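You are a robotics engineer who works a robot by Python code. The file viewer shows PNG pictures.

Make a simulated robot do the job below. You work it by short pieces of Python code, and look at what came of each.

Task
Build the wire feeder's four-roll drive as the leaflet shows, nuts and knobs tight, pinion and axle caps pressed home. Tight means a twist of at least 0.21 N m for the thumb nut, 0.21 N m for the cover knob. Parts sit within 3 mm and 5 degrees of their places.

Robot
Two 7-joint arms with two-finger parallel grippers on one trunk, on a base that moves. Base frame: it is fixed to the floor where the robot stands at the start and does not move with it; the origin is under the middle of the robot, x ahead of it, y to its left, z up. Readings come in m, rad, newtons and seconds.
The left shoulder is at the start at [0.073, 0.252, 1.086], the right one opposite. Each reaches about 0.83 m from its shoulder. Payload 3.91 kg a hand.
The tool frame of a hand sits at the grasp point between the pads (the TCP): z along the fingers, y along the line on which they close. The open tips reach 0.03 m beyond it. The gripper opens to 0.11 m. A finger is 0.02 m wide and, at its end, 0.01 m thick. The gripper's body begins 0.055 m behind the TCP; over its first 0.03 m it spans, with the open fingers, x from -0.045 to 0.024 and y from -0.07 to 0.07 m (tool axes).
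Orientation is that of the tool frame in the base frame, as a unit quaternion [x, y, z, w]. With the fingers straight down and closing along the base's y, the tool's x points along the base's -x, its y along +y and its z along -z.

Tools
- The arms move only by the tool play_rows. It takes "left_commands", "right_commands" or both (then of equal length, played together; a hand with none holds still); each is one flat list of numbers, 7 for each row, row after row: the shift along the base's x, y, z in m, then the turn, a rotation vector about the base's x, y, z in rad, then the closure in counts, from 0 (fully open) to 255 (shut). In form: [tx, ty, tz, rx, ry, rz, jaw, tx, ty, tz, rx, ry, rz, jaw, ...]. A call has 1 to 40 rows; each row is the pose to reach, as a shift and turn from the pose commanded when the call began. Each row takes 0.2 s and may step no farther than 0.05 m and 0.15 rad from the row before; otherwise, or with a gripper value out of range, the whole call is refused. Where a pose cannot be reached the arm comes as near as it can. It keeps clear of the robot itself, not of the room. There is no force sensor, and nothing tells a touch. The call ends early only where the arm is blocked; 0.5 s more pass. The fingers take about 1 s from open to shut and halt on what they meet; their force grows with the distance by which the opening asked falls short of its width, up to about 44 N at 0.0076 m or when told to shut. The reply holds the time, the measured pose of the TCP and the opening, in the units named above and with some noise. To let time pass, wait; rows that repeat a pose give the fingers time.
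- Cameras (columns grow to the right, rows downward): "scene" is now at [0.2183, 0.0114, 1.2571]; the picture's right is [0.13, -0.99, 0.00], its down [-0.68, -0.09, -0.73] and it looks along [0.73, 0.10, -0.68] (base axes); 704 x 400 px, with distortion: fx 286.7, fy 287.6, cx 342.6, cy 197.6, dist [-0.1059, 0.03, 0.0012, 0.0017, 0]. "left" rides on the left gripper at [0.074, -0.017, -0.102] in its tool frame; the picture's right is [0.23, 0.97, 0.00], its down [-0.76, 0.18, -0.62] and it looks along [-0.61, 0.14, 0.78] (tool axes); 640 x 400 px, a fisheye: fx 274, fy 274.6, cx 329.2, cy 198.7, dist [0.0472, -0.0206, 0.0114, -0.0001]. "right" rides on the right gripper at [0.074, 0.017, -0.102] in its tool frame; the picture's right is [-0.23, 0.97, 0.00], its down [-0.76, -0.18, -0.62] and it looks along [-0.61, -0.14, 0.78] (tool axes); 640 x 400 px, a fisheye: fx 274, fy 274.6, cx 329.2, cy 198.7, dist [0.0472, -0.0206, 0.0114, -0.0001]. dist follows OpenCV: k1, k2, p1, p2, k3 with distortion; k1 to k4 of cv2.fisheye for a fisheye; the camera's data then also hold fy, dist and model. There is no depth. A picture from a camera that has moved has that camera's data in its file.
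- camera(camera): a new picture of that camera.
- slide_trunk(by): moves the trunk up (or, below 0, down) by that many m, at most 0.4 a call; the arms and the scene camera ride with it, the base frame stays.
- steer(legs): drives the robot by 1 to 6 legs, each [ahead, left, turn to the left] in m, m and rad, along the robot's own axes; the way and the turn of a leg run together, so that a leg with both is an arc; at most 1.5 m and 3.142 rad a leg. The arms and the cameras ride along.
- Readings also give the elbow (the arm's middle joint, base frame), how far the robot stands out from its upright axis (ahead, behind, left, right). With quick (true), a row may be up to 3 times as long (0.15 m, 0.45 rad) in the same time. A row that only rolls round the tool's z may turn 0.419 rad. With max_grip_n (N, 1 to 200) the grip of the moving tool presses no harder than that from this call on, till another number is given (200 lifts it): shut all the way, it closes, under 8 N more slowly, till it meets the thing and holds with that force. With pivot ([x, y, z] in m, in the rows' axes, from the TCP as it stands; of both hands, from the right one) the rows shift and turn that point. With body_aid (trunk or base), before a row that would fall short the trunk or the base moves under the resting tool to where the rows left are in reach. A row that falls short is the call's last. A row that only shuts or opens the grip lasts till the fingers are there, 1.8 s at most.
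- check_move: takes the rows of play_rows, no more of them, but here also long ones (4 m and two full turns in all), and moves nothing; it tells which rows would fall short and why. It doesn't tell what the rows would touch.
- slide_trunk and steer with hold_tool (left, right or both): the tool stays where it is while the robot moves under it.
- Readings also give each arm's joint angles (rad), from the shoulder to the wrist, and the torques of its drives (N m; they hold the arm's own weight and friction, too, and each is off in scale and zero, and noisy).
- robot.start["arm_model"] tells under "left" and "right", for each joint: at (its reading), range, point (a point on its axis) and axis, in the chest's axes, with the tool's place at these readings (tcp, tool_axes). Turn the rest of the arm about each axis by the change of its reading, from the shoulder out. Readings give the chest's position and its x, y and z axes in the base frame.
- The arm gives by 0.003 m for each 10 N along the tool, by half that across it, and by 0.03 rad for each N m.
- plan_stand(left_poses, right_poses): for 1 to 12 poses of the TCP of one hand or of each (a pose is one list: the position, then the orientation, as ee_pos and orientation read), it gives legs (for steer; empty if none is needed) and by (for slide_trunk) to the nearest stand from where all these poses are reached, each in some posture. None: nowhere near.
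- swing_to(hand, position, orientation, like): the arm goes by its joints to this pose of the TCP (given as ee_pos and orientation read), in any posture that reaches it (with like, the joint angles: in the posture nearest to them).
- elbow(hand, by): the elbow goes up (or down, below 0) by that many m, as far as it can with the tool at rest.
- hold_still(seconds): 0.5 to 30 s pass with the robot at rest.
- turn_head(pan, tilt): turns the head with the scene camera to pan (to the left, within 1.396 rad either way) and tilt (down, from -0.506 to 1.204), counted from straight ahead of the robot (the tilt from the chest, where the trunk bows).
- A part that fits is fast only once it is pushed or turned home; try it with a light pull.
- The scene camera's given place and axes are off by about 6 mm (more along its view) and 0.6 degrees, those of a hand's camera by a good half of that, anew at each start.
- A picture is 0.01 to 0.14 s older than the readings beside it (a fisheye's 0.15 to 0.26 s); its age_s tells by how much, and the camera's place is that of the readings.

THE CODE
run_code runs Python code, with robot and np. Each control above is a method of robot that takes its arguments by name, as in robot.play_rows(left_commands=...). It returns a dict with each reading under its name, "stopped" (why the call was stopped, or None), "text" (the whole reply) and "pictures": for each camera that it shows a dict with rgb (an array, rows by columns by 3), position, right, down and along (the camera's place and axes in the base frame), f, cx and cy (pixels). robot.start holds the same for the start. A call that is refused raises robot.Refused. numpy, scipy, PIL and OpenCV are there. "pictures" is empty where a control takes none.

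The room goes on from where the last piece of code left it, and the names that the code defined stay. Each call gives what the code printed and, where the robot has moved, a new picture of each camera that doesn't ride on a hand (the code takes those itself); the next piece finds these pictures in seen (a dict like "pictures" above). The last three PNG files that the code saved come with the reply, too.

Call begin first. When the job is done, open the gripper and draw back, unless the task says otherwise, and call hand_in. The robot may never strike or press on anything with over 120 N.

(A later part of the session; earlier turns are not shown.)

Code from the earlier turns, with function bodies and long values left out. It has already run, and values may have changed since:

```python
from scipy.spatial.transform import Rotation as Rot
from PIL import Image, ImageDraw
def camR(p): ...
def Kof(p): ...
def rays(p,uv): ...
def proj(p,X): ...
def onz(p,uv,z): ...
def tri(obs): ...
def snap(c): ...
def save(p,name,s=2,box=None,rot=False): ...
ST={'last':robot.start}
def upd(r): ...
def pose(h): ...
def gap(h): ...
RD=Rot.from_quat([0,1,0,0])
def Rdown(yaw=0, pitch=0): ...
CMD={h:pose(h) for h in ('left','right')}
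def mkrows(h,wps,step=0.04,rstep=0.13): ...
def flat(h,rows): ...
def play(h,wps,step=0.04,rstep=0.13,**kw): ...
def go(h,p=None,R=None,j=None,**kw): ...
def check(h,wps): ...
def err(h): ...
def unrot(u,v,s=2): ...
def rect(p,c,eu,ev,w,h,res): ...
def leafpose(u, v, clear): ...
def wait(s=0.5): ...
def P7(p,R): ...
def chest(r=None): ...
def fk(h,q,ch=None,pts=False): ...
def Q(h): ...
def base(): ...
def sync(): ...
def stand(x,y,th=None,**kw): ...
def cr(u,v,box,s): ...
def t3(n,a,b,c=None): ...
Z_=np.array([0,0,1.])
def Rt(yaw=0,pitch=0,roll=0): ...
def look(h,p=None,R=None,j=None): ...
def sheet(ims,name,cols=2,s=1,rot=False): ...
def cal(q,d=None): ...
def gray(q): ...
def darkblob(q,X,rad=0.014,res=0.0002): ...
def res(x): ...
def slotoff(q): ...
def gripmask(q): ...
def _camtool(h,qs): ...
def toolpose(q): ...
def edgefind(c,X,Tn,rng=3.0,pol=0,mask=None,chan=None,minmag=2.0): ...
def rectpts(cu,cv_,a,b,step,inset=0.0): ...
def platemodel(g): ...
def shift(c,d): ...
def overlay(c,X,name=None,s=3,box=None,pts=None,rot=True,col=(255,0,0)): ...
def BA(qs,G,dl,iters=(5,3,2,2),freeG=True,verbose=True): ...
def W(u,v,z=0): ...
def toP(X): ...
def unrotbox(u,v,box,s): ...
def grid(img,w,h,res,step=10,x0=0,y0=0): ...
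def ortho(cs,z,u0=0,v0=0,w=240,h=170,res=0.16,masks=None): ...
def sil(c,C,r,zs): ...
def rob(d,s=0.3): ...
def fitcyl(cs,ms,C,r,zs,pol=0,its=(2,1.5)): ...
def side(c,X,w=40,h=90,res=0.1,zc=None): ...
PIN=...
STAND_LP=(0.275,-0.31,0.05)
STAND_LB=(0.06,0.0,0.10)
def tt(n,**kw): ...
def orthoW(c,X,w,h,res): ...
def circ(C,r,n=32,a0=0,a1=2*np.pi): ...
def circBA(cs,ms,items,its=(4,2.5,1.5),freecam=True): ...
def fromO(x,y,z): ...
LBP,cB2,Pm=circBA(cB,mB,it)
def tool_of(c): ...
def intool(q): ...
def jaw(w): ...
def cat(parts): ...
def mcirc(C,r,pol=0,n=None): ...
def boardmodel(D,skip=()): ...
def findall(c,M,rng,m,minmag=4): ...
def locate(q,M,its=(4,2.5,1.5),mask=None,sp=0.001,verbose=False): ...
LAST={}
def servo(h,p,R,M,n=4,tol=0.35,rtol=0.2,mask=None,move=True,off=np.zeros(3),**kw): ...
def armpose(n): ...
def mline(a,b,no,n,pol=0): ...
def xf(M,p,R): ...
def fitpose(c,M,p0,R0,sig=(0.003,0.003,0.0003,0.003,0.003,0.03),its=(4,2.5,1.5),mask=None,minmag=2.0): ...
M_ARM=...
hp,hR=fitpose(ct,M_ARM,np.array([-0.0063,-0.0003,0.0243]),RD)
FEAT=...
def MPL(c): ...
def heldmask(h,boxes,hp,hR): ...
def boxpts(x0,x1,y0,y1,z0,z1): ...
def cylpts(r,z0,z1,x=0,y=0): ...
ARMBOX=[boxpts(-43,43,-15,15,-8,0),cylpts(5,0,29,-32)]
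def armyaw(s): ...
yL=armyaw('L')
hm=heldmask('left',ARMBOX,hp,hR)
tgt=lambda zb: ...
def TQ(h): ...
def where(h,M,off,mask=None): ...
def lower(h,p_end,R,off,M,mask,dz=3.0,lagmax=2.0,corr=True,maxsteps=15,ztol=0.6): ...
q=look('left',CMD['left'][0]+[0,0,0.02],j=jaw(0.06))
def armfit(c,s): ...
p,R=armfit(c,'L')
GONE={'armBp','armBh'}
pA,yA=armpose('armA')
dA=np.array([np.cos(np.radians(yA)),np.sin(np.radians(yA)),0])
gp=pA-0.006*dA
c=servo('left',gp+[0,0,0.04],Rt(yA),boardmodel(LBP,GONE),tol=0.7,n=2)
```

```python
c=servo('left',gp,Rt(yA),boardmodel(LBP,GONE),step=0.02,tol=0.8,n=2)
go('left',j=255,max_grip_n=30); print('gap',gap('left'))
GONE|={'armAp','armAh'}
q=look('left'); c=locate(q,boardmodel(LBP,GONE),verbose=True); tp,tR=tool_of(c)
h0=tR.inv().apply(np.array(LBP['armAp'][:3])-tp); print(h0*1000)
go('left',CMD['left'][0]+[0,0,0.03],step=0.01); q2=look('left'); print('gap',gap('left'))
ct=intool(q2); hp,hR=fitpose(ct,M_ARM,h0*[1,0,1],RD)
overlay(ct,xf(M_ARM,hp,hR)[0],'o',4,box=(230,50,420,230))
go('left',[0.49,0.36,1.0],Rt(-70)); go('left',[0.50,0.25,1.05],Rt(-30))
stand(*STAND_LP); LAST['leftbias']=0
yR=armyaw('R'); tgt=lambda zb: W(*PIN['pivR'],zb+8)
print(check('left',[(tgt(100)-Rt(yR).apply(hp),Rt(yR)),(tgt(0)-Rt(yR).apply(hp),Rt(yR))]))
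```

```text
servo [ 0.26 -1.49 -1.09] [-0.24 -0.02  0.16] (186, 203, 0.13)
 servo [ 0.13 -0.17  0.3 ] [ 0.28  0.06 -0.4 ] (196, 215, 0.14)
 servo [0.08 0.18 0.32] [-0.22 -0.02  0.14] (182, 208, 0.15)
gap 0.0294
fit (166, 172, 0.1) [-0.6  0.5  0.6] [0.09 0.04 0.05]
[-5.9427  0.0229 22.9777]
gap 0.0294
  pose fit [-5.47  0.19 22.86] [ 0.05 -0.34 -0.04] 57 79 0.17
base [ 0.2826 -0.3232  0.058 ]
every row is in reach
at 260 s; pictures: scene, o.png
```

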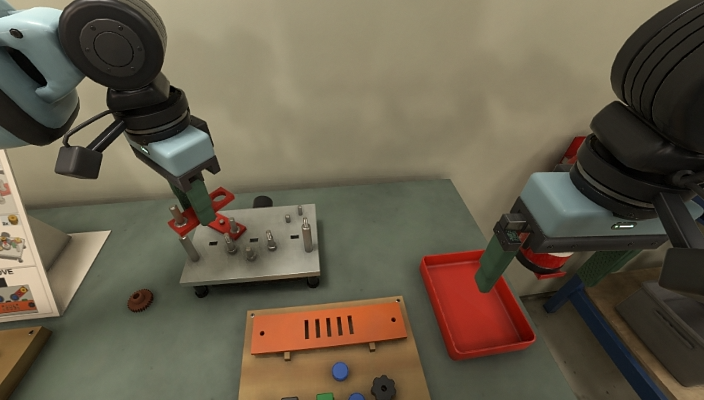

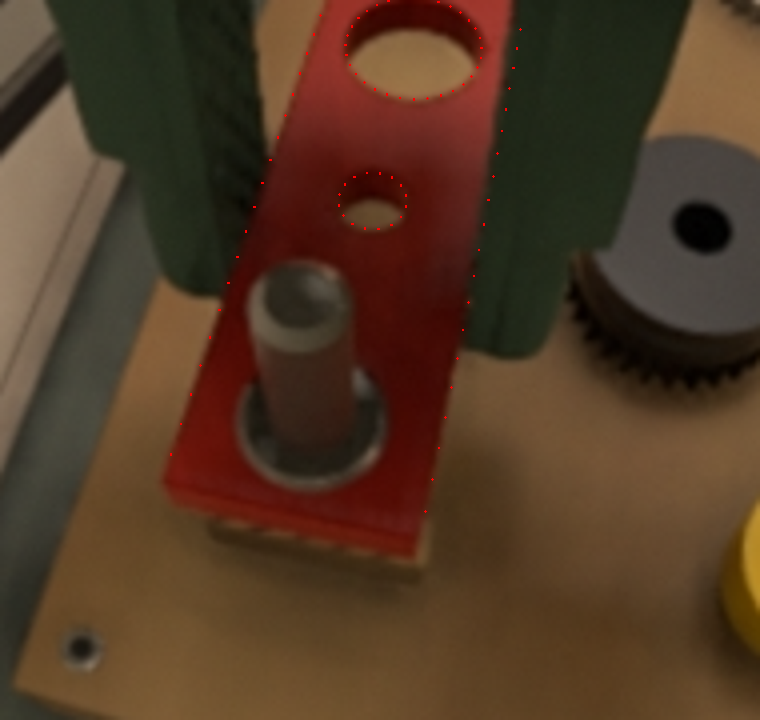

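```python
def lower(h,p_end,R,off,M,mask,dz=3.0,lagmax=2.2,corr_above=1e9,maxsteps=15,ztol=0.6):
    X,tR,c=where(h,M,off,mask); z0=X[2]; c0=CMD[h][0][2]
    for i in range(maxsteps):
        rem=(X[2]-p_end[2])*1000
        if rem<ztol: break
        d=min(dz,max(rem,1.2)); e=(p_end-X)*[1,1,0]
        if rem<corr_above or np.linalg.norm(e)<0.0004: e=e*0
        go(h,CMD[h][0]+np.clip(e*0.6,-0.001,0.001)-Z_*d/1000)
        X,tR,c=where(h,M,off,mask); lag=((X[2]-z0)-(CMD[h][0][2]-c0))*1000
        print(' down: err',((X-p_end)*1000).round(2),'lag',round(lag,1),'tilt',np.degrees((tR*R.inv()).as_rotvec()).round(2),c['fit'],TQ(h))
        if lag>lagmax: print(' blocked'); return False
    return True
hm=heldmask('left',ARMBOX,hp,hR)
go('left',tgt(110)-Rt(yR).apply(hp),Rt(yR))
c=servo('left',tgt(28),Rt(yR),MPL,mask=hm,off=hp,tol=0.7,n=2,step=0.025,rtol=0.35)
hp,hR=fitpose(intool(c),M_ARM,hp,RD)
c=servo('left',tgt(17.5),Rt(yR),MPL,mask=hm,off=hp,tol=0.45,n=4,step=0.025,rtol=0.35)
ok=lower('left',tgt(0.3),Rt(yR),hp,MPL,hm)
c=LAST['left']; overlay(c,c['pts'],'o',3)
```

```text
servo [-3.24  0.03 -0.52] [-0.01 -0.02 -0.16] (79, 85, 0.11)
 servo [-0.3   0.1  -0.51] [ 0.   -0.04 -0.18] (81, 88, 0.1)
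  pose fit [-5.31  0.02 22.57] [ 0.01 -0.34  0.1 ] 54 75 0.23
 servo [0.48 0.59 0.45] [-0.03 -0.   -0.18] (74, 83, 0.13)
 servo [ 0.49 -0.35 -0.46] [-0.04 -0.04 -0.16] (78, 85, 0.12)
 servo [ 0.53 -0.29 -0.37] [-0.05 -0.04 -0.17] (77, 85, 0.13)
 servo [ 0.52 -0.29 -0.37] [-0.05 -0.05 -0.16] (79, 85, 0.14)
 servo [ 0.46  0.7  -0.23] [-0.07 -0.06 -0.19] (79, 85, 0.09)
 down: err [-0.35 -0.58 13.64] lag -0.8 tilt [0.08 0.1  0.14] (76, 84, 0.14) [20.19 -0.11  7.47 -1.16 -0.27  0.03 -0.03]
 down: err [-0.38  0.7  10.51] lag -0.9 tilt [0.01 0.08 0.19] (78, 82, 0.12) [20.21 -0.93  7.46 -0.61 -0.21 -0.06 -0.03]
 down: err [-0.35  0.66  7.86] lag -0.6 tilt [0.07 0.06 0.21] (77, 82, 0.1) [20.23 -0.58  7.47 -1.07 -0.25  0.06 -0.03]
 down: err [-0.3  -0.03  5.03] lag -0.4 tilt [0.05 0.08 0.18] (74, 81, 0.11) [20.17 -0.19  7.33 -0.83 -0.27  0.   -0.02]
 down: err [-0.3   0.14  1.88] lag -0.5 tilt [0.06 0.08 0.21] (75, 79, 0.09) [20.24 -0.63  7.6  -1.08 -0.24  0.02 -0.05]
 down: err [-0.38 -0.6  -0.01] lag -0.6 tilt [0.04 0.07 0.19] (73, 78, 0.09) [19.89 -0.55  7.4  -0.74 -0.23  0.21  0.  ]
at 276 s; pictures: scene, o.png
```

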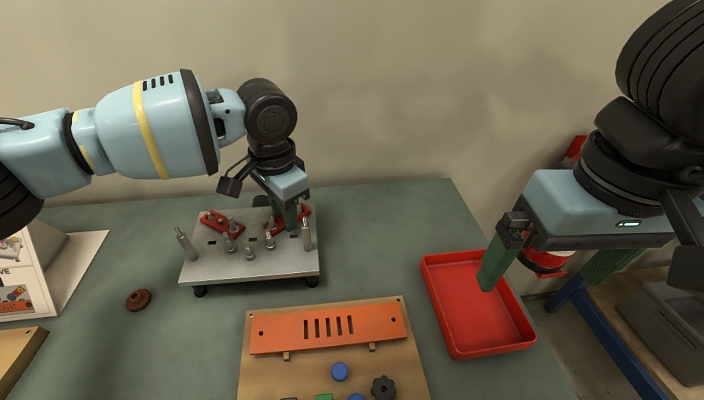

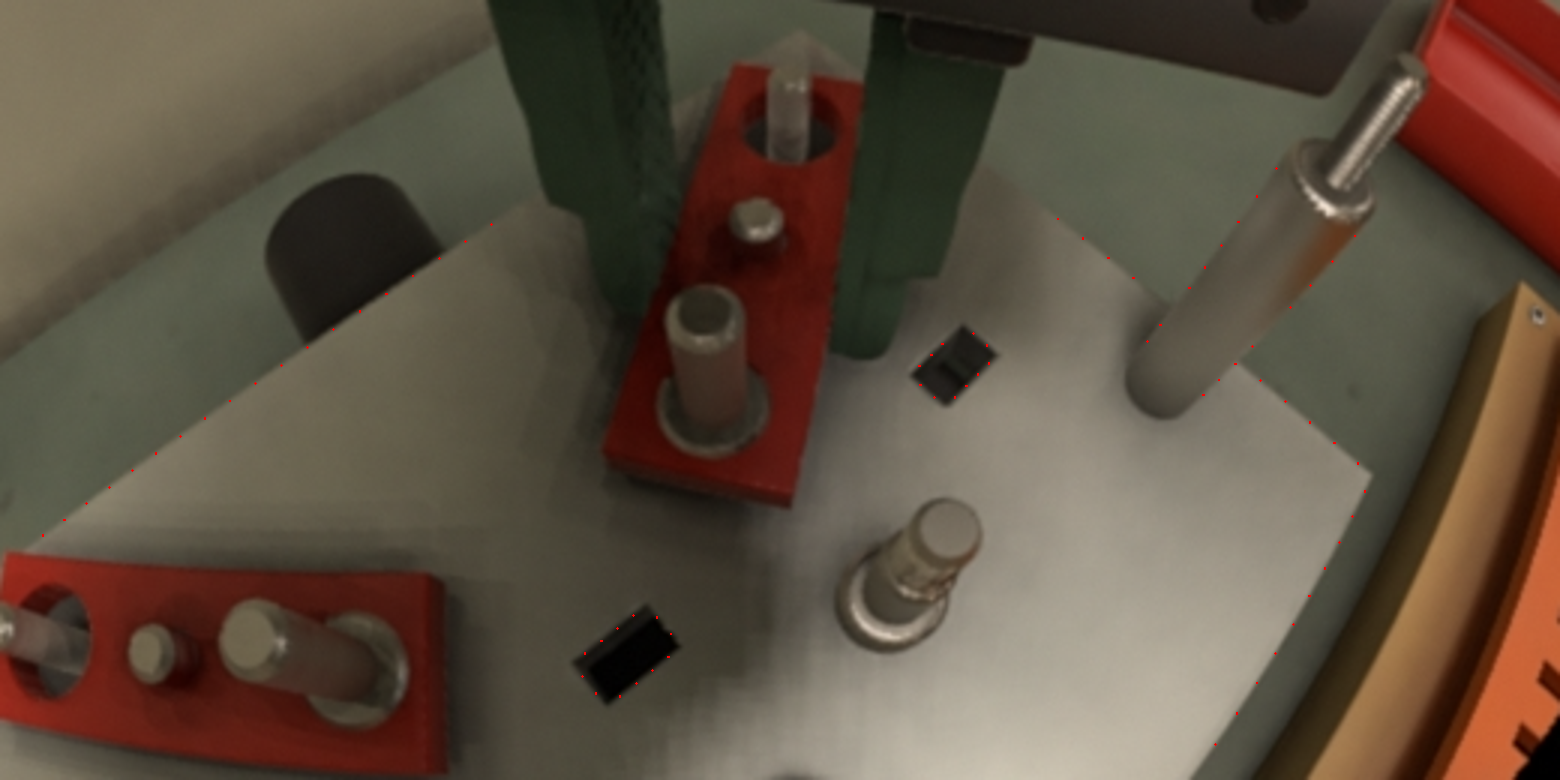

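```python
go('left',j=jaw(0.040)); go('left',CMD['left'][0]+[0,0,0.05],step=0.015)
del FEAT['pins']['pivR'], FEAT['pins']['rearR']
go('left',W(35,-40,135),Rt(-20),jaw(0.11))
q=look('left',W(45,0,135),Rt(10)); c=locate(q,MPL,verbose=True)
M_ARM2=cat([mcirc([0.028,0,0],0.01005),mline([-0.04,0.015,0],[0.035,0.015,0],[0,1,0],20),mline([-0.04,-0.015,0],[0.035,-0.015,0],[0,-1,0],20)])
def armfit(c,s):
    p,R=fitpose(c,M_ARM2,W(*PIN['piv'+s],8),Rot.from_euler('z',armyaw(s),degrees=True),sig=(0.0005,0.0005,0.001,0.003,0.003,0.05),mask=gripmask(c)); print(toP(p)); return p,R
a=armfit(c,'L'); b=armfit(c,'R'); overlay(c,np.vstack([xf(M_ARM2,*a)[0],xf(M_ARM2,*b)[0]]),'o',4,box=(140,0,520,230))
```

```text
fit (114, 121, 0.11) [ 0.9 -0.9  1.2] [-0.05  0.06 -0.  ]
  pose fit [814.76 -75.09 908.25] [ 0.02 -0.02  0.27] 65 69 0.13
[36.1589 59.8038  8.5817]
  pose fit [ 834.26 -193.92  908.32] [0.04 0.04 0.25] 66 69 0.1
[ 35.2716 -60.6086   8.6559]
at 281 s; pictures: scene, o.png
```

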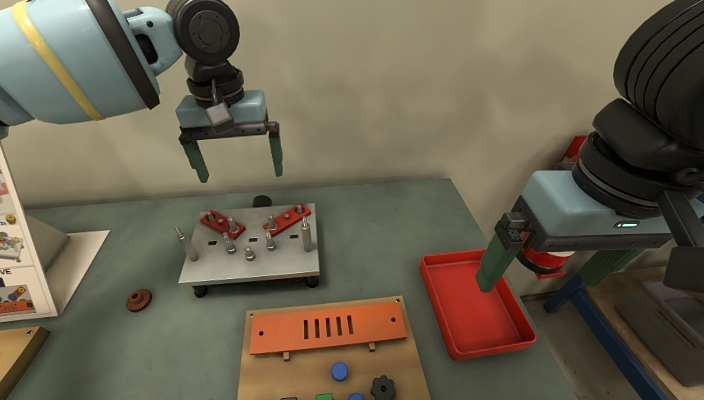

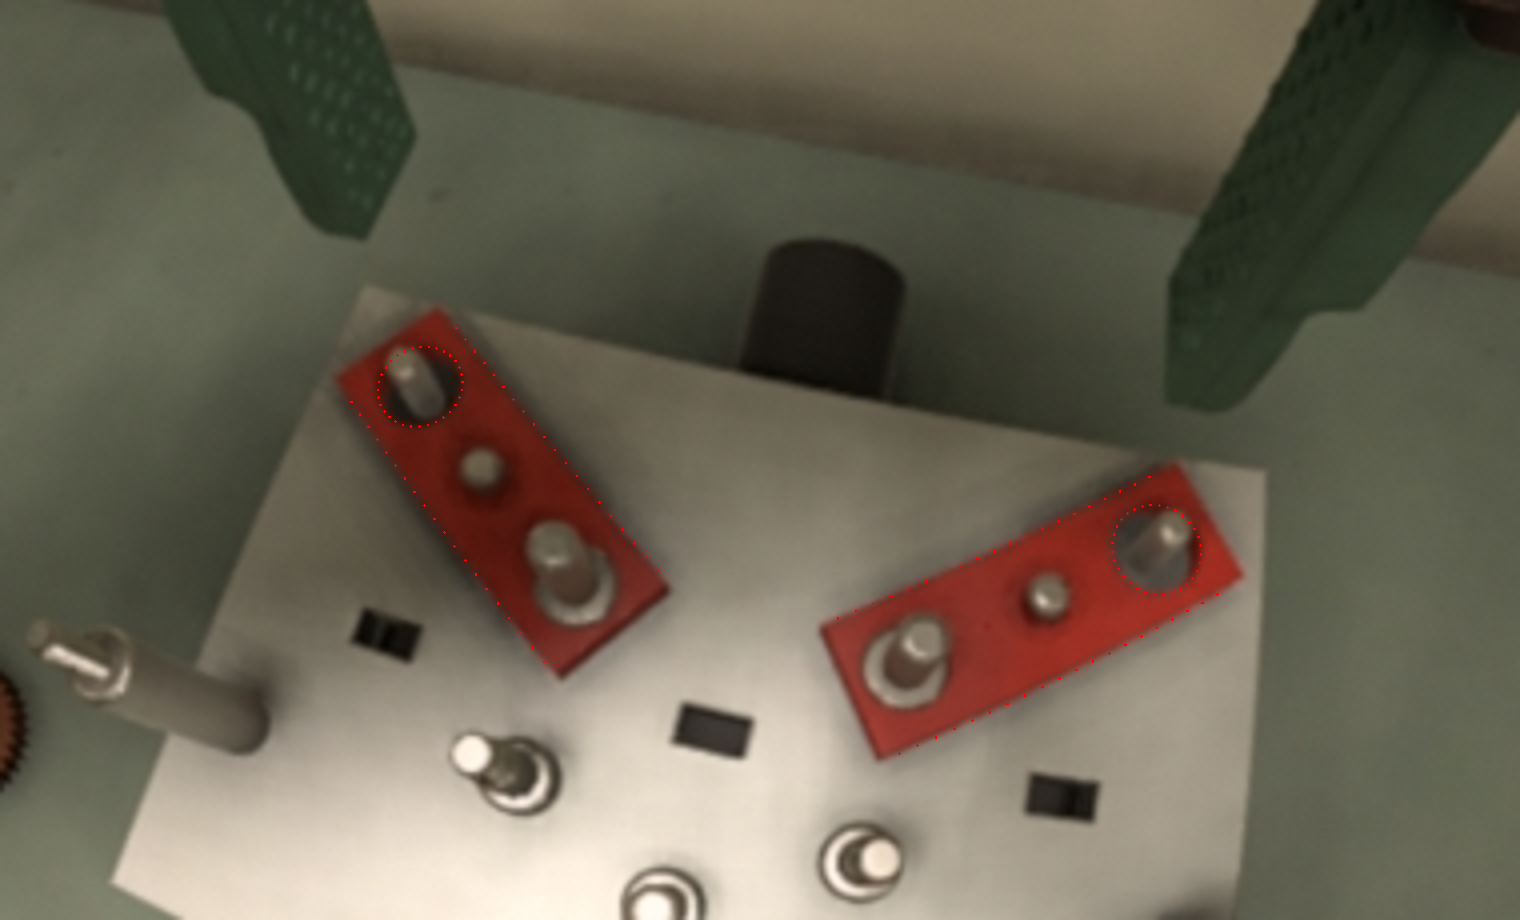

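```python
def tobase_LB():
    go('left',[*CMD['left'][0][:2],max(CMD['left'][0][2],1.05)]); go('left',[0.64,-0.06,1.06],Rt(0)); stand(*STAND_LB); LAST['leftbias']=0
def tobase_LP():
    go('left',[*CMD['left'][0][:2],1.0]); go('left',[0.47,0.25,1.06],Rt(0)); stand(*STAND_LP); LAST['leftbias']=0
def pickround(h,D,name,depth,yaw,opening,force=30,skip=None,lift=0.035,xoff=0.0):
    skip=GONE if skip is None else skip
    top=np.array(D[name][:3]); R=Rt(yaw); gp=top+[0,0,0.03-depth/1000]+R.apply([xoff/1000,0,0])
    a=check(h,[(gp+[0,0,0.08],R),(gp,R)])
    if not a.startswith('every'): print(a); raise Exception('reach')
    go(h,gp+[0,0,0.08],R,jaw(opening/1000))
    servo(h,gp+[0,0,0.03],R,boardmodel(D,skip),tol=0.8,n=2,rtol=0.35)
    servo(h,gp,R,boardmodel(D,skip),step=0.015,tol=0.7,n=2,rtol=0.35)
    go(h,j=255,max_grip_n=force); print('gap',gap(h))
    skip.add(name)
    q=look(h); c=locate(q,boardmodel(D,skip),verbose=True); tp,tR=tool_of(c)
    h0=tR.inv().apply(top-tp); print('top in tool',h0*1000)
    go(h,CMD[h][0]+[0,0,lift],step=0.008); q2=look(h); print('gap',gap(h))
    M=cat([mcirc([0,0,0],r,pl,32) for r,pl in zip(D[name][3],D[name][4])])
    ct=intool(q2); hp,hR=fitpose(ct,M,h0*[1,0,1],RD,sig=(0.003,0.0005,0.0002,0.001,0.001,0.001))
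    a=overlay(intool(q),xf(M,hp,hR)[0],None,4,box=(230,60,420,230)); b=overlay(ct,xf(M,hp,hR)[0],None,4,box=(230,60,420,230)); sheet([a,b],'held')
    return hp,M
tobase_LB()
hp,MH=pickround('left',LBP,'yelB',9.5,10,40,25)
```

```text
base [0.0564 0.0093 0.086 ]
 servo [2.18 2.01 1.47] [ 0.22 -0.18  0.22] (284, 292, 0.12)
 servo [-1.11 -0.98 -1.19] [-0.08  0.09 -0.11] (288, 291, 0.13)
 servo [-0.13  0.15 -0.09] [-0.09  0.07 -0.11] (286, 290, 0.12)
 servo [-0.08 -0.37  0.06] [-0.12  0.09 -0.13] (261, 267, 0.17)
gap 0.0267
fit (234, 237, 0.15) [-1.1 -0.5 -1.8] [-0.13  0.03 -0.04]
top in tool [ 0.1823 -0.3999 20.6736]
gap 0.0267
  pose fit [ 0.14  0.24 20.78] [-0.  0.  0.] 55 59 0.22
at 297 s; pictures: scene, held.png
```

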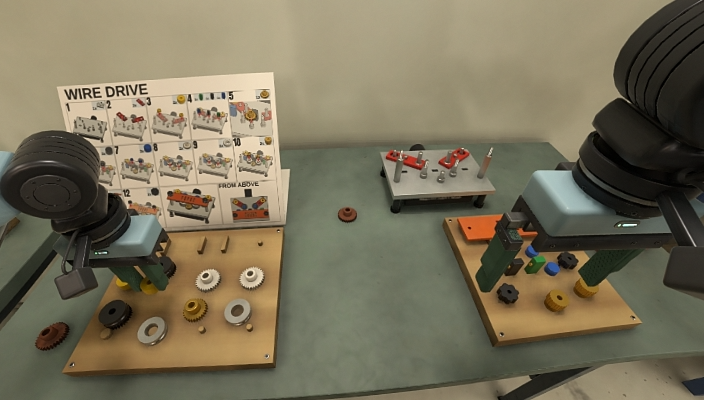

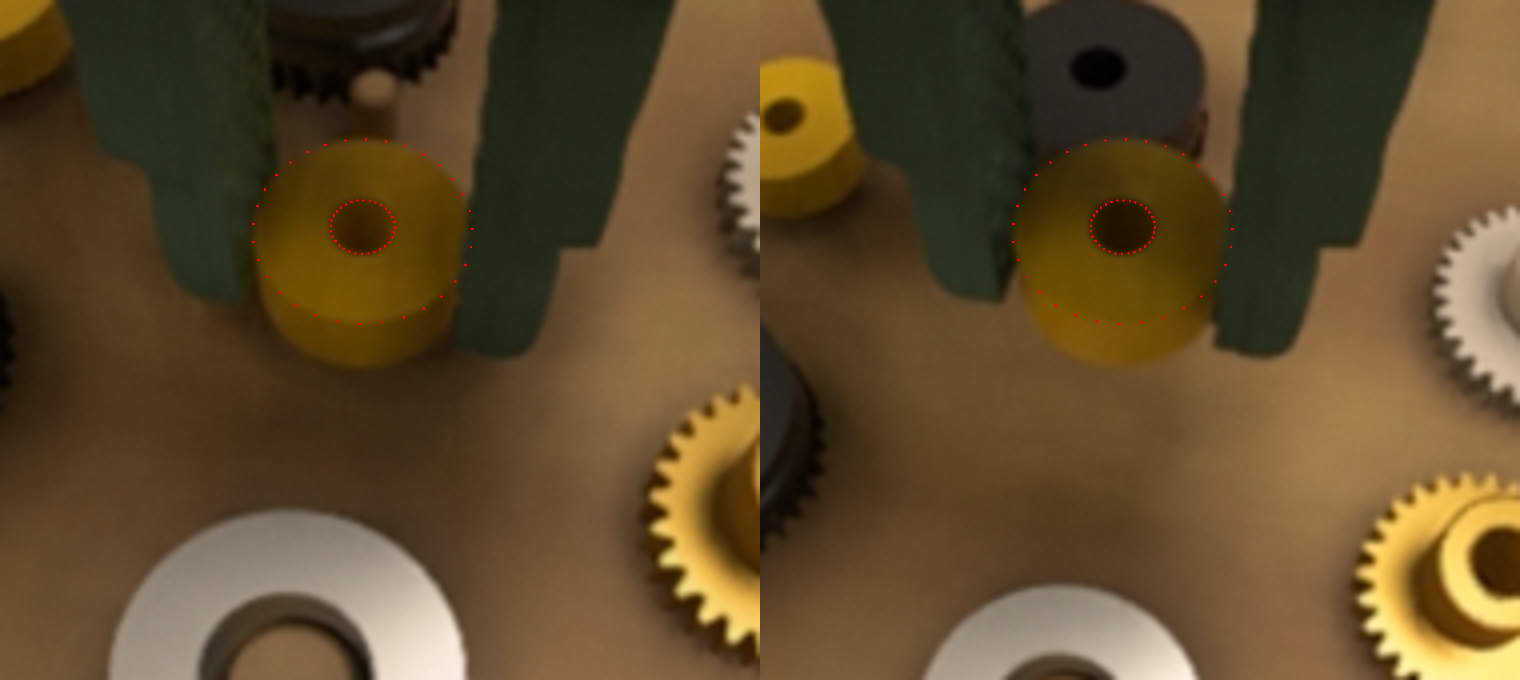

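```python
go('left',[0.46,0.30,1.02])
Rs=Rot.from_euler('z',5,degrees=True)*Rot.from_euler('x',-85,degrees=True)*RD
print(check('left',[([0.44,0.06,1.14],Rs)]))
go('left',[0.44,0.06,1.14],Rs); wait()
s_=snap('scene'); tp,tR=pose('left'); X=tp+tR.apply(hp)
def sideview(c,X,zax,w=70,h=60,res=0.08,zc=-10):
    d=c['position']-X; d-=zax*(d@zax); d/=np.linalg.norm(d); e=np.cross(zax,d)
    print('view angle',np.degrees(np.arcsin((c['position']-X)@zax/np.linalg.norm(c['position']-X))))
    return grid(rect(c,X+zax*zc/1000,e,zax,w/1000,h/1000,res/1000),w,h,res,5,0,zc)
Image.fromarray(sideview(s_,X,-tR.apply([0,0,1]))).save('o.png')
```

```text
every row is in reach
view angle 4.103090959251985
at 302 s; pictures: scene, o.png
```

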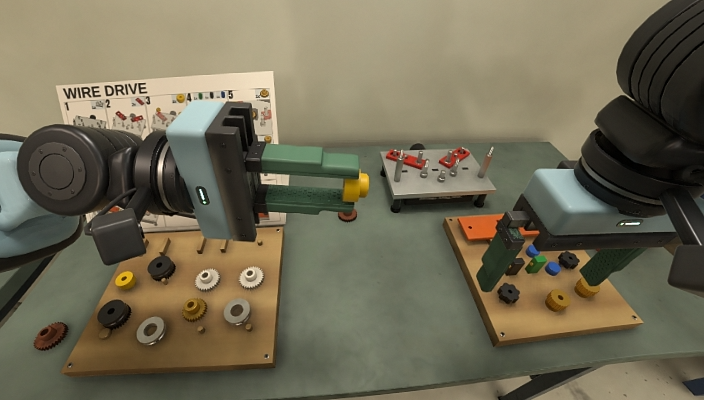

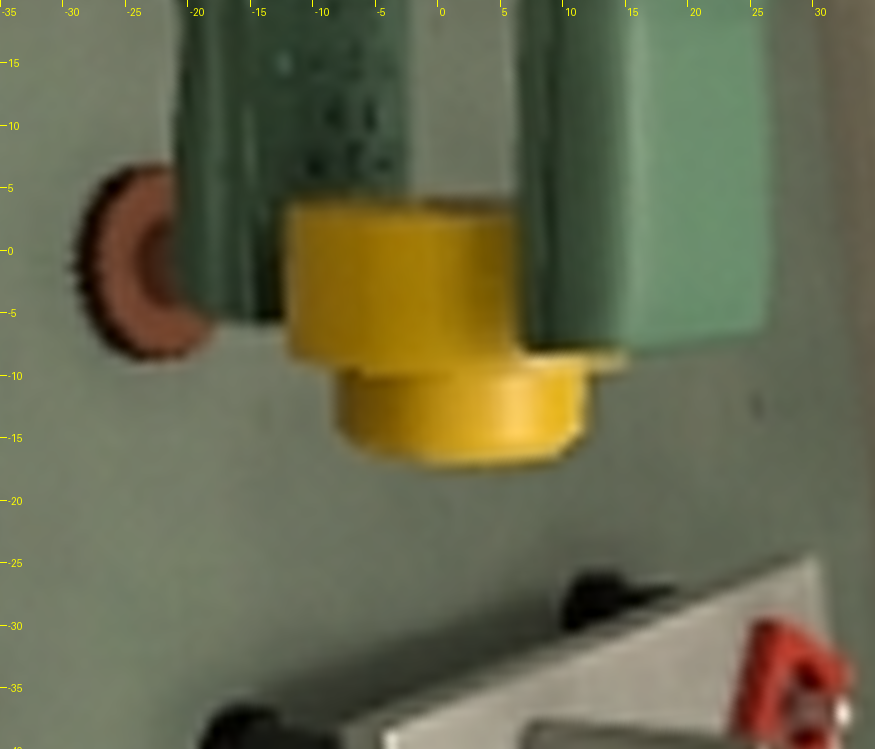

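```python
go('left',[0.46,0.22,1.06],Rt(0)); stand(*STAND_LP); LAST['leftbias']=0
def refit(h,MH,hp,c=None):
    c=c or look(h); p,_=fitpose(intool(c),MH,hp,RD,sig=(0.003,0.0005,0.0002,0.001,0.001,0.001),its=(2.5,1.5)); return p
def hover(h,xy,ztop_start,yaw,hp,MH,box,high=110,tol=0.45):
    """ztop_start: height (mm over the plate) of the part's top, just before it meets the pin"""
    R=Rt(yaw); tgt=lambda z: W(*xy,z); hm=heldmask(h,box,hp,RD)
    a=check(h,[(tgt(high+20)-R.apply(hp),R),(tgt(ztop_start-15)-R.apply(hp),R)])
    if not a.startswith('every'): print(a); raise Exception('reach')
    go(h,tgt(high+20)-R.apply(hp),R)
    c=servo(h,tgt(ztop_start+10),R,MPL,mask=hm,off=hp,tol=0.8,n=2,step=0.025,rtol=0.35)
    if MH is not None: hp=refit(h,MH,hp,c)
    c=servo(h,tgt(ztop_start),R,MPL,mask=hm,off=hp,tol=tol,n=4,rtol=0.35)
    return hp,hm,R
YB=[cylpts(14.5,-20,0)]
hp,hm,R=hover('left',PIN['rearL'],21+20+2.5,yL,hp,MH,YB)
ok=lower('left',W(*PIN['rearL'],20.3),R,hp,MPL,hm)
c=LAST['left']; refit('left',MH,hp,c); overlay(c,c['pts'],'o',3)
```

```text
base [ 0.2817 -0.313   0.059 ]
 servo [-0.39 -2.21  0.1 ] [-0.07 -0.11 -0.02] (68, 75, 0.11)
 servo [ 1.2  -0.62  1.12] [ 0.01 -0.05 -0.04] (67, 74, 0.12)
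 servo [-0.39 -0.   -0.44] [-0.01 -0.06 -0.  ] (69, 75, 0.1)
  pose fit [ 0.18  0.28 21.07] [ 0.    0.02 -0.  ] 52 62 0.3
 servo [ 0.24  1.42 -0.17] [-0.09 -0.04  0.01] (72, 76, 0.11)
 servo [-0.64 -0.77  0.96] [-0.03 -0.07 -0.01] (69, 74, 0.12)
 servo [ 0.28 -0.6  -0.18] [-0.06 -0.03  0.02] (69, 75, 0.11)
 servo [-0.7   0.41 -0.12] [-0.1  -0.04  0.02] (69, 74, 0.1)
 servo [ 0.39 -0.73  0.99] [ 0.04 -0.03  0.02] (70, 75, 0.11)
 down: err [-0.33  0.49 19.71] lag 0.5 tilt [ 0.04  0.04 -0.03] (69, 75, 0.13) [18.84 -1.79  6.98 -2.14 -0.28  0.04 -0.01]
 down: err [-0.19 -0.01 16.52] lag 0.3 tilt [ 0.11  0.   -0.  ] (69, 75, 0.13) [18.54 -2.22  7.17 -1.31  0.06  0.23 -0.06]
 down: err [-0.24  0.02 14.43] lag 1.2 tilt [-0.   -0.04 -0.04] (69, 75, 0.13) [18.7  -1.81  7.43 -1.88 -0.2   0.08  0.01]
 down: err [ 0.47  0.22 11.04] lag 0.8 tilt [0.13 0.09 0.01] (68, 74, 0.1) [18.61 -1.3   7.41 -1.72 -0.29  0.16  0.03]
 down: err [0.44 0.27 8.69] lag 1.4 tilt [0.06 0.04 0.01] (69, 75, 0.13) [18.88 -2.23  6.99 -1.94 -0.21  0.06 -0.04]
 down: err [0.45 0.31 5.49] lag 1.2 tilt [0.11 0.11 0.07] (69, 75, 0.12) [18.51 -1.64  7.09 -1.91 -0.29  0.04 -0.01]
 down: err [0.15 0.81 2.18] lag 0.9 tilt [0.08 0.06 0.  ] (68, 74, 0.12) [18.56 -1.85  7.5  -1.72 -0.3   0.04  0.02]
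 down: err [0.14 0.81 0.01] lag 0.9 tilt [0.1  0.09 0.01] (67, 73, 0.12) [18.95 -1.65  7.62 -1.74 -0.25  0.02  0.  ]
  pose fit [ 0.12  0.36 21.2 ] [0. 0. 0.] 31 58 0.45
at 329 s; pictures: scene, o.png
```

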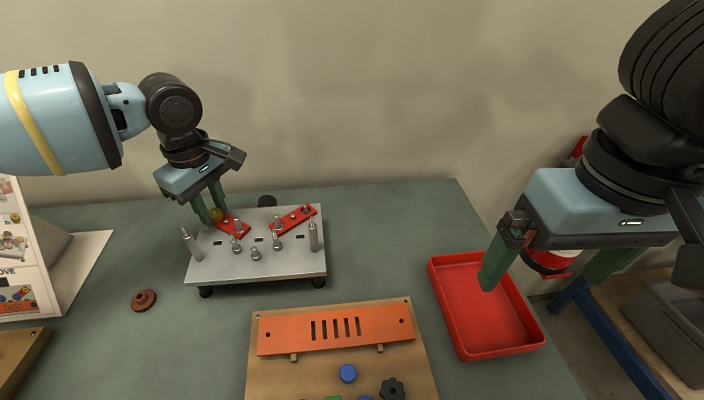

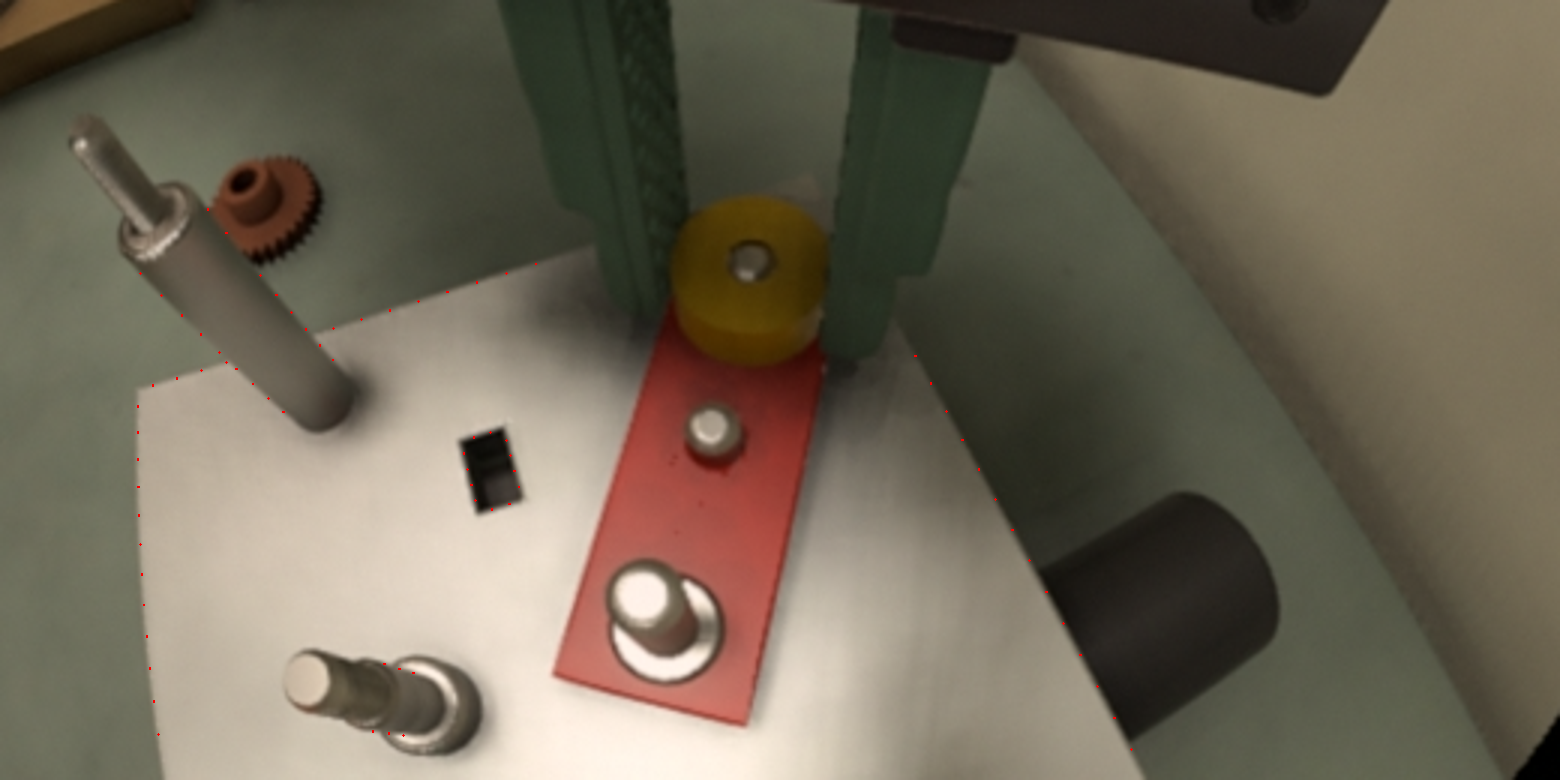

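```python
def release(h,w,up=0.05,step=0.012):
    go(h,j=jaw(w/1000)); go(h,CMD[h][0]+[0,0,up],step=step)
release('left',37)
tobase_LB()
hp,MH=pickround('left',LBP,'yelA',9.5,10,40,25)
tobase_LP()
hp,hm,R=hover('left',PIN['rearR'],21+20+2.5,yR,hp,MH,YB,tol=0.6)
ok=lower('left',W(*PIN['rearR'],20.3),R,hp,MPL,hm)
c=LAST['left']; overlay(c,c['pts'],'o',3)
```

```text
base [0.061  0.0071 0.101 ]
 servo [-1.08  2.99 -0.19] [ 0.07 -0.09 -0.04] (122, 137, 0.14)
 servo [-0.64 -1.12 -0.22] [ 0.08 -0.22 -0.06] (126, 138, 0.12)
 servo [ 0.36  0.03 -0.29] [ 0.05 -0.09 -0.06] (128, 138, 0.12)
 servo [-0.96 -0.72 -0.29] [ 0.12 -0.1  -0.02] (106, 127, 0.17)
 servo [ 0.09 -0.59 -0.44] [ 0.09 -0.1  -0.05] (113, 130, 0.16)
gap 0.027
fit (82, 96, 0.12) [-0.3 -0.   0.2] [-0.02  0.01 -0.05]
top in tool [ 0.0321 -0.5341 20.7934]
gap 0.027
  pose fit [-0.08  0.22 20.96] [0.   0.02 0.  ] 55 63 0.35
base [ 0.2796 -0.3052  0.058 ]
 servo [-0.68  0.55  1.7 ] [0.3  0.1  0.13] (64, 71, 0.13)
 servo [-0.69 -0.41 -0.41] [0.35 0.12 0.18] (64, 73, 0.17)
  pose fit [-0.17  0.26 21.04] [0. 0. 0.] 50 60 0.32
 servo [ 0.32 -0.21 -0.33] [0.32 0.17 0.14] (63, 71, 0.16)
 down: err [-0.3  -0.88 20.48] lag -0.0 tilt [-0.3  -0.15 -0.15] (60, 68, 0.14) [20.85 -0.06  6.94 -0.69 -0.19  0.03 -0.05]
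 down: err [-0.18 -0.03 17.25] lag -0.3 tilt [-0.24 -0.09 -0.12] (59, 68, 0.19) [20.76 -0.9   6.39 -0.6  -0.14 -0.12 -0.02]
 down: err [-0.13 -0.67 15.17] lag 0.7 tilt [-0.2  -0.15 -0.11] (56, 67, 0.15) [21.26 -0.21  7.14 -0.26 -0.05  0.16 -0.04]
 down: err [-0.41 -0.4  12.07] lag 0.6 tilt [-0.24 -0.23 -0.13] (61, 68, 0.12) [20.42 -1.78  6.76  0.27  0.23 -0.09  0.02]
 down: err [-0.35 -0.39  8.98] lag 0.5 tilt [-0.24 -0.1  -0.15] (61, 67, 0.13) [20.41 -0.23  7.05 -0.42 -0.06  0.04 -0.01]
 down: err [-0.39 -0.45  6.84] lag 1.3 tilt [-0.27 -0.14 -0.17] (61, 66, 0.13) [21.13 -0.41  7.06 -0.68 -0.21 -0.02  0.02]
 down: err [-0.18 -0.1   5.33] lag 2.8 tilt [-0.49 -0.36 -0.18] (56, 64, 0.12) [18.52  0.76  5.32 -0.02 -0.03 -0.6   0.  ]
 blocked
at 369 s; pictures: scene, held.png, o.png
```

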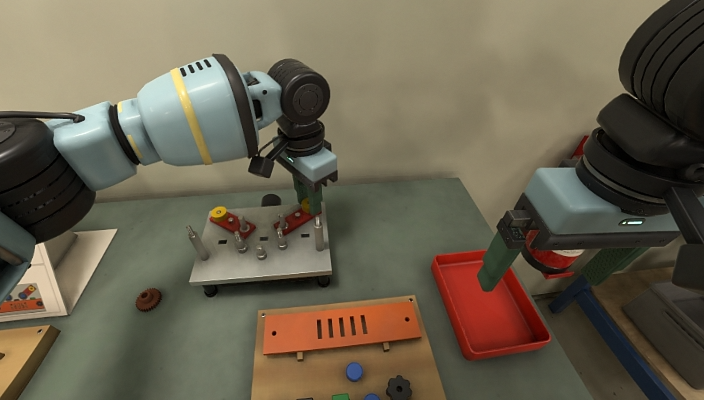

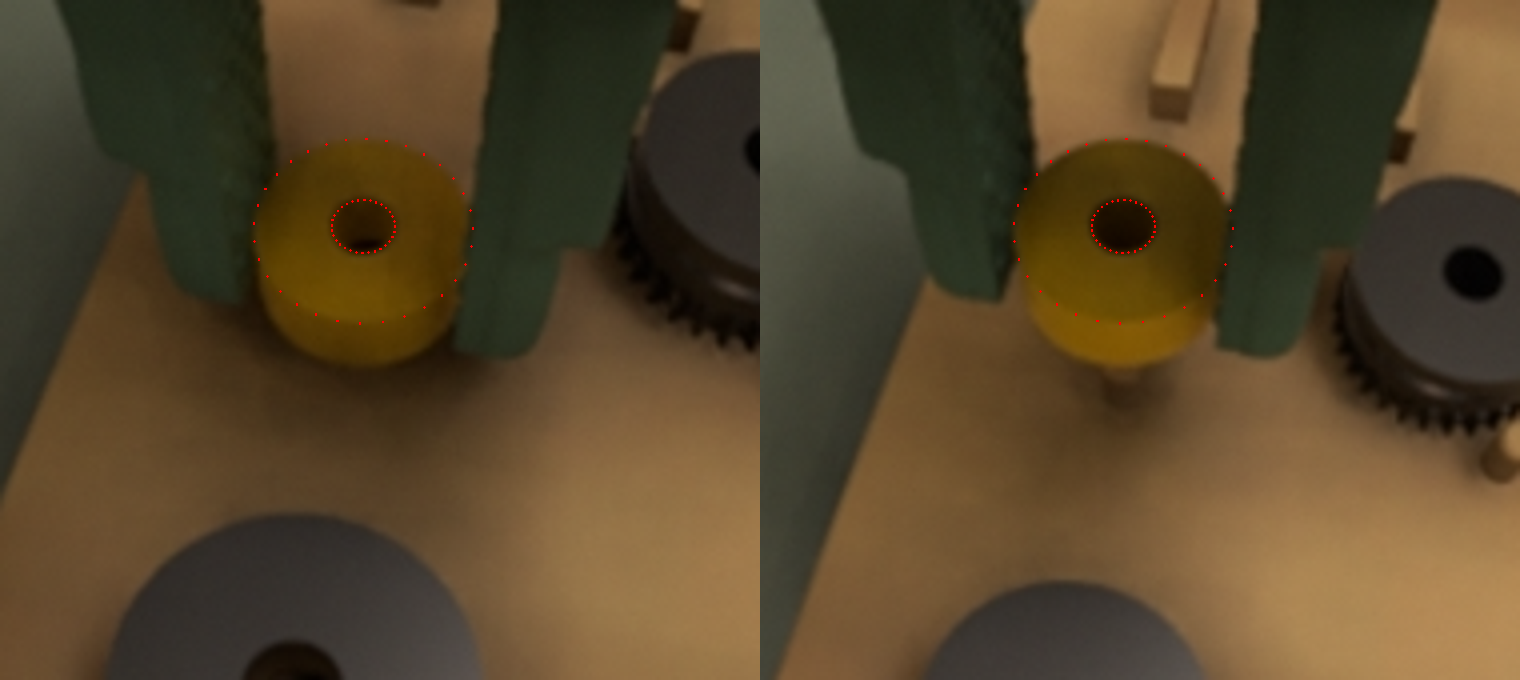

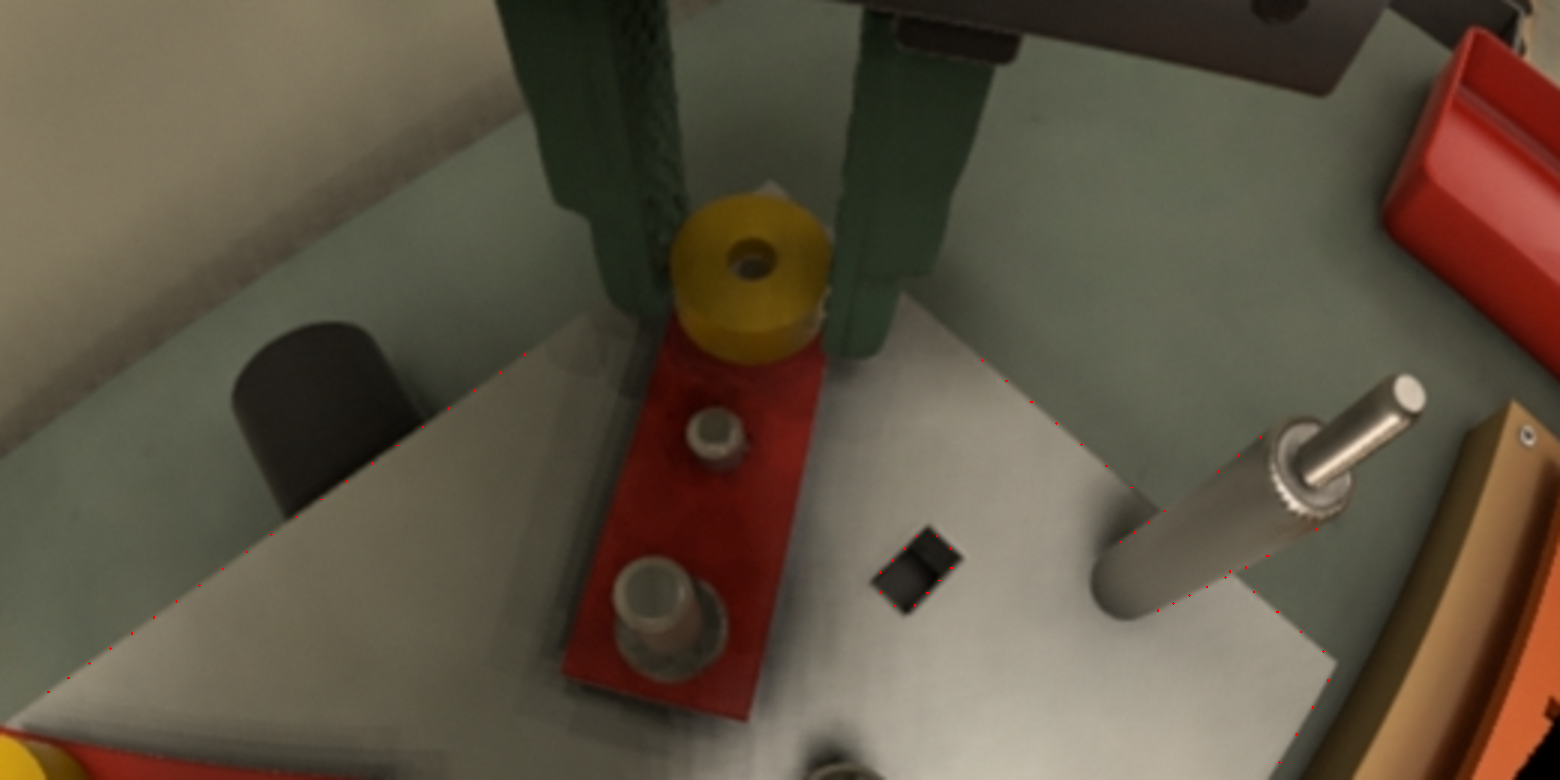

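```python
def wiggle(h,r=1.0,dz=0.0,n=8,turns=1):
    p0,R0_=CMD[h]; wp=[]
    for k in range(n*turns):
        a=2*np.pi*k/n; wp.append((p0+np.array([r*np.cos(a),r*np.sin(a),-dz*(k+1)/(n*turns)])/1000,R0_))
    wp.append((p0-Z_*dz/1000,R0_)); return play(h,wp)
def report(h,p_end,R,off,mask):
    X,tR,c=where(h,MPL,off,mask); print(' err',((X-p_end)*1000).round(2),'tilt',np.degrees((tR*R.inv()).as_rotvec()).round(2),c['fit'],TQ(h)); return X
pe=W(*PIN['rearR'],20.3)
wiggle('left',1.2,0.5); report('left',pe,R,hp,hm); refit('left',MH,hp,LAST['left'])
c=LAST['left']; overlay(c,c['pts'],'o',3)
```

```text
err [-0.38 -0.18  2.04] tilt [-0.45 -0.28 -0.13] (59, 67, 0.17) [20.44 -0.05  6.65 -0.18  0.06 -0.61 -0.05]
  pose fit [-0.13  0.36 21.11] [ 0.  0. -0.] 33 57 0.42
at 371 s; pictures: scene, o.png
```

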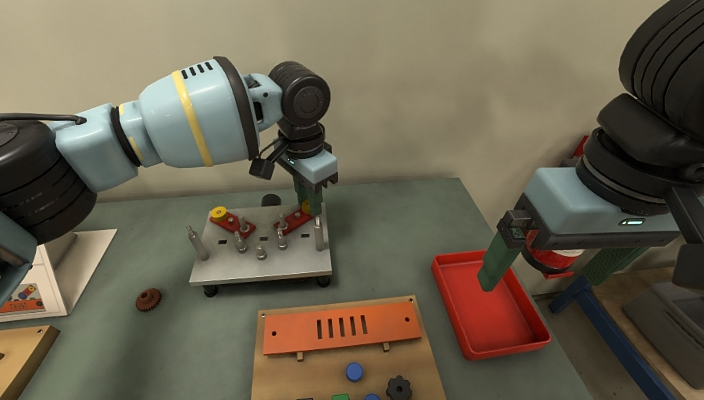

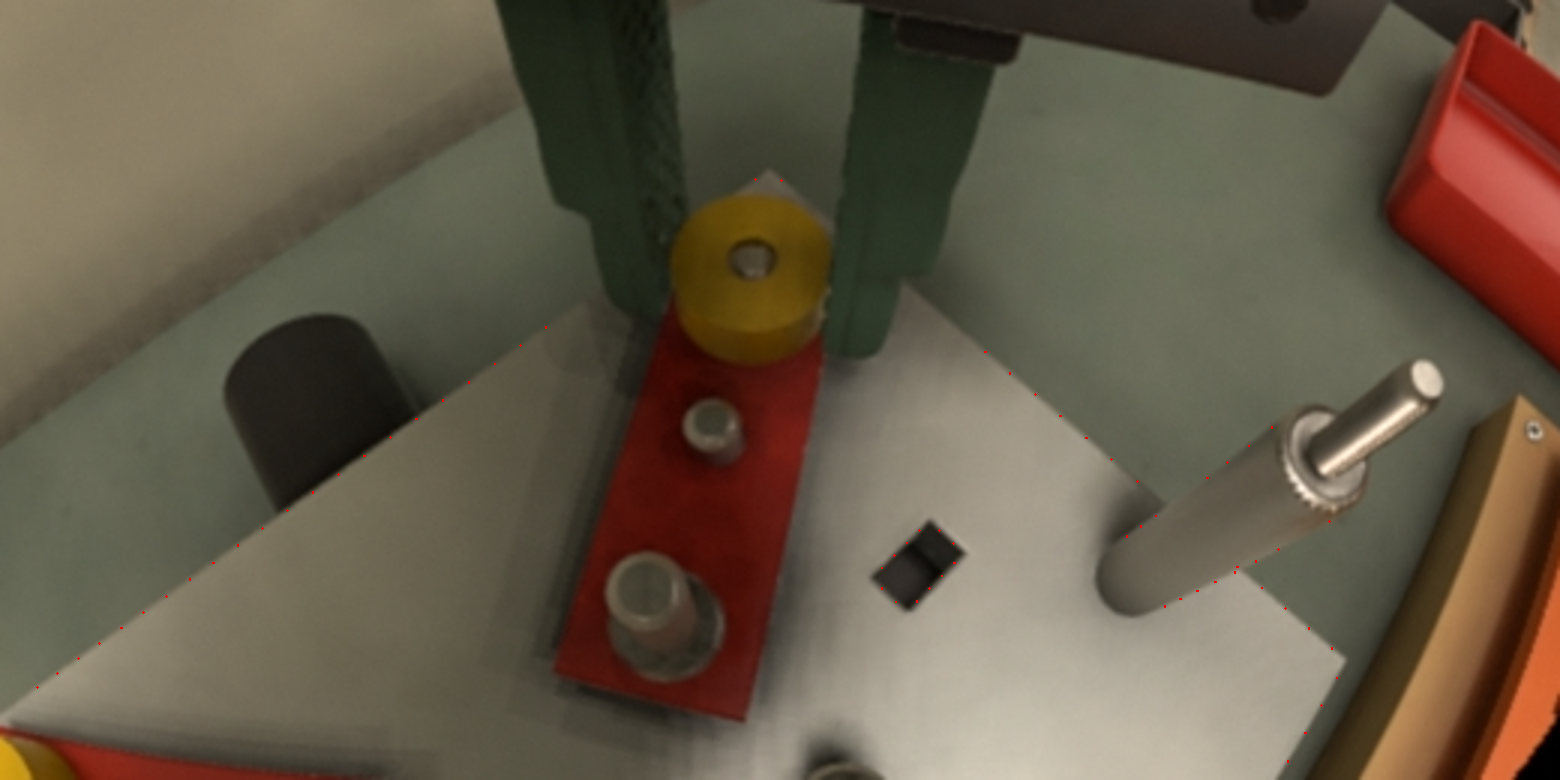

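```python
ok=lower('left',pe,R,hp,MPL,hm)
release('left',37)
go('left',W(35,-40,135),Rt(-20),jaw(0.11))
qs=[look('left',W(45,0,135),Rt(10)),look('left',W(-20,0,125),Rt(10,25)),look('left',W(30,-20,135),Rt(-60))]
cs=[locate(q,MPL,verbose=True) for q in qs]; ms=[gripmask(q) for q in qs]
def platefit(cs,items):
    it={n:[*W(*v[:3]),[r/1000 for r in v[3]],v[4]] for n,v in items.items()}
    out,c2,P=circBA(cs,[gripmask(c) for c in cs],it,its=(3,2,1.5),freecam=False)
    for n,v in out.items(): print('   ',n,toP(v[:3]).round(2))
    return out,P
out,P=platefit(cs,{'yL':[*PIN['rearL'],20,[14],[0]],'yR':[*PIN['rearR'],20,[14],[0]]})
overlay(cs[1],P,'o',4,box=(140,0,520,230))
```

```text
down: err [-0.36 -0.25  0.85] lag 0.9 tilt [-0.43 -0.33 -0.14] (56, 65, 0.13) [19.31 -0.07  6.36 -0.13  0.1  -0.55 -0.01]
 down: err [-0.37 -0.38 -0.76] lag 0.4 tilt [-0.33 -0.26 -0.08] (58, 66, 0.14) [19.73 -0.91  6.27 -0.17  0.14 -0.38 -0.04]
fit (109, 118, 0.12) [ 1.7 -0.4  0.7] [-0.05  0.07  0.01]
fit (130, 135, 0.11) [ 1.7 -0.9  1.5] [-0.05 -0.06  0.01]
fit (101, 104, 0.12) [-0.1 -0.7  2. ] [-0.02 -0.01 -0.03]
yL [ 0.8263 -0.0492  0.9197] d [28.]
yR [ 0.8539 -0.2133  0.9195] d [28.]
    yL [51.95 83.36 20.  ]
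    yR [ 51.39 -83.07  19.8 ]
at 384 s; pictures: scene, o.png
```

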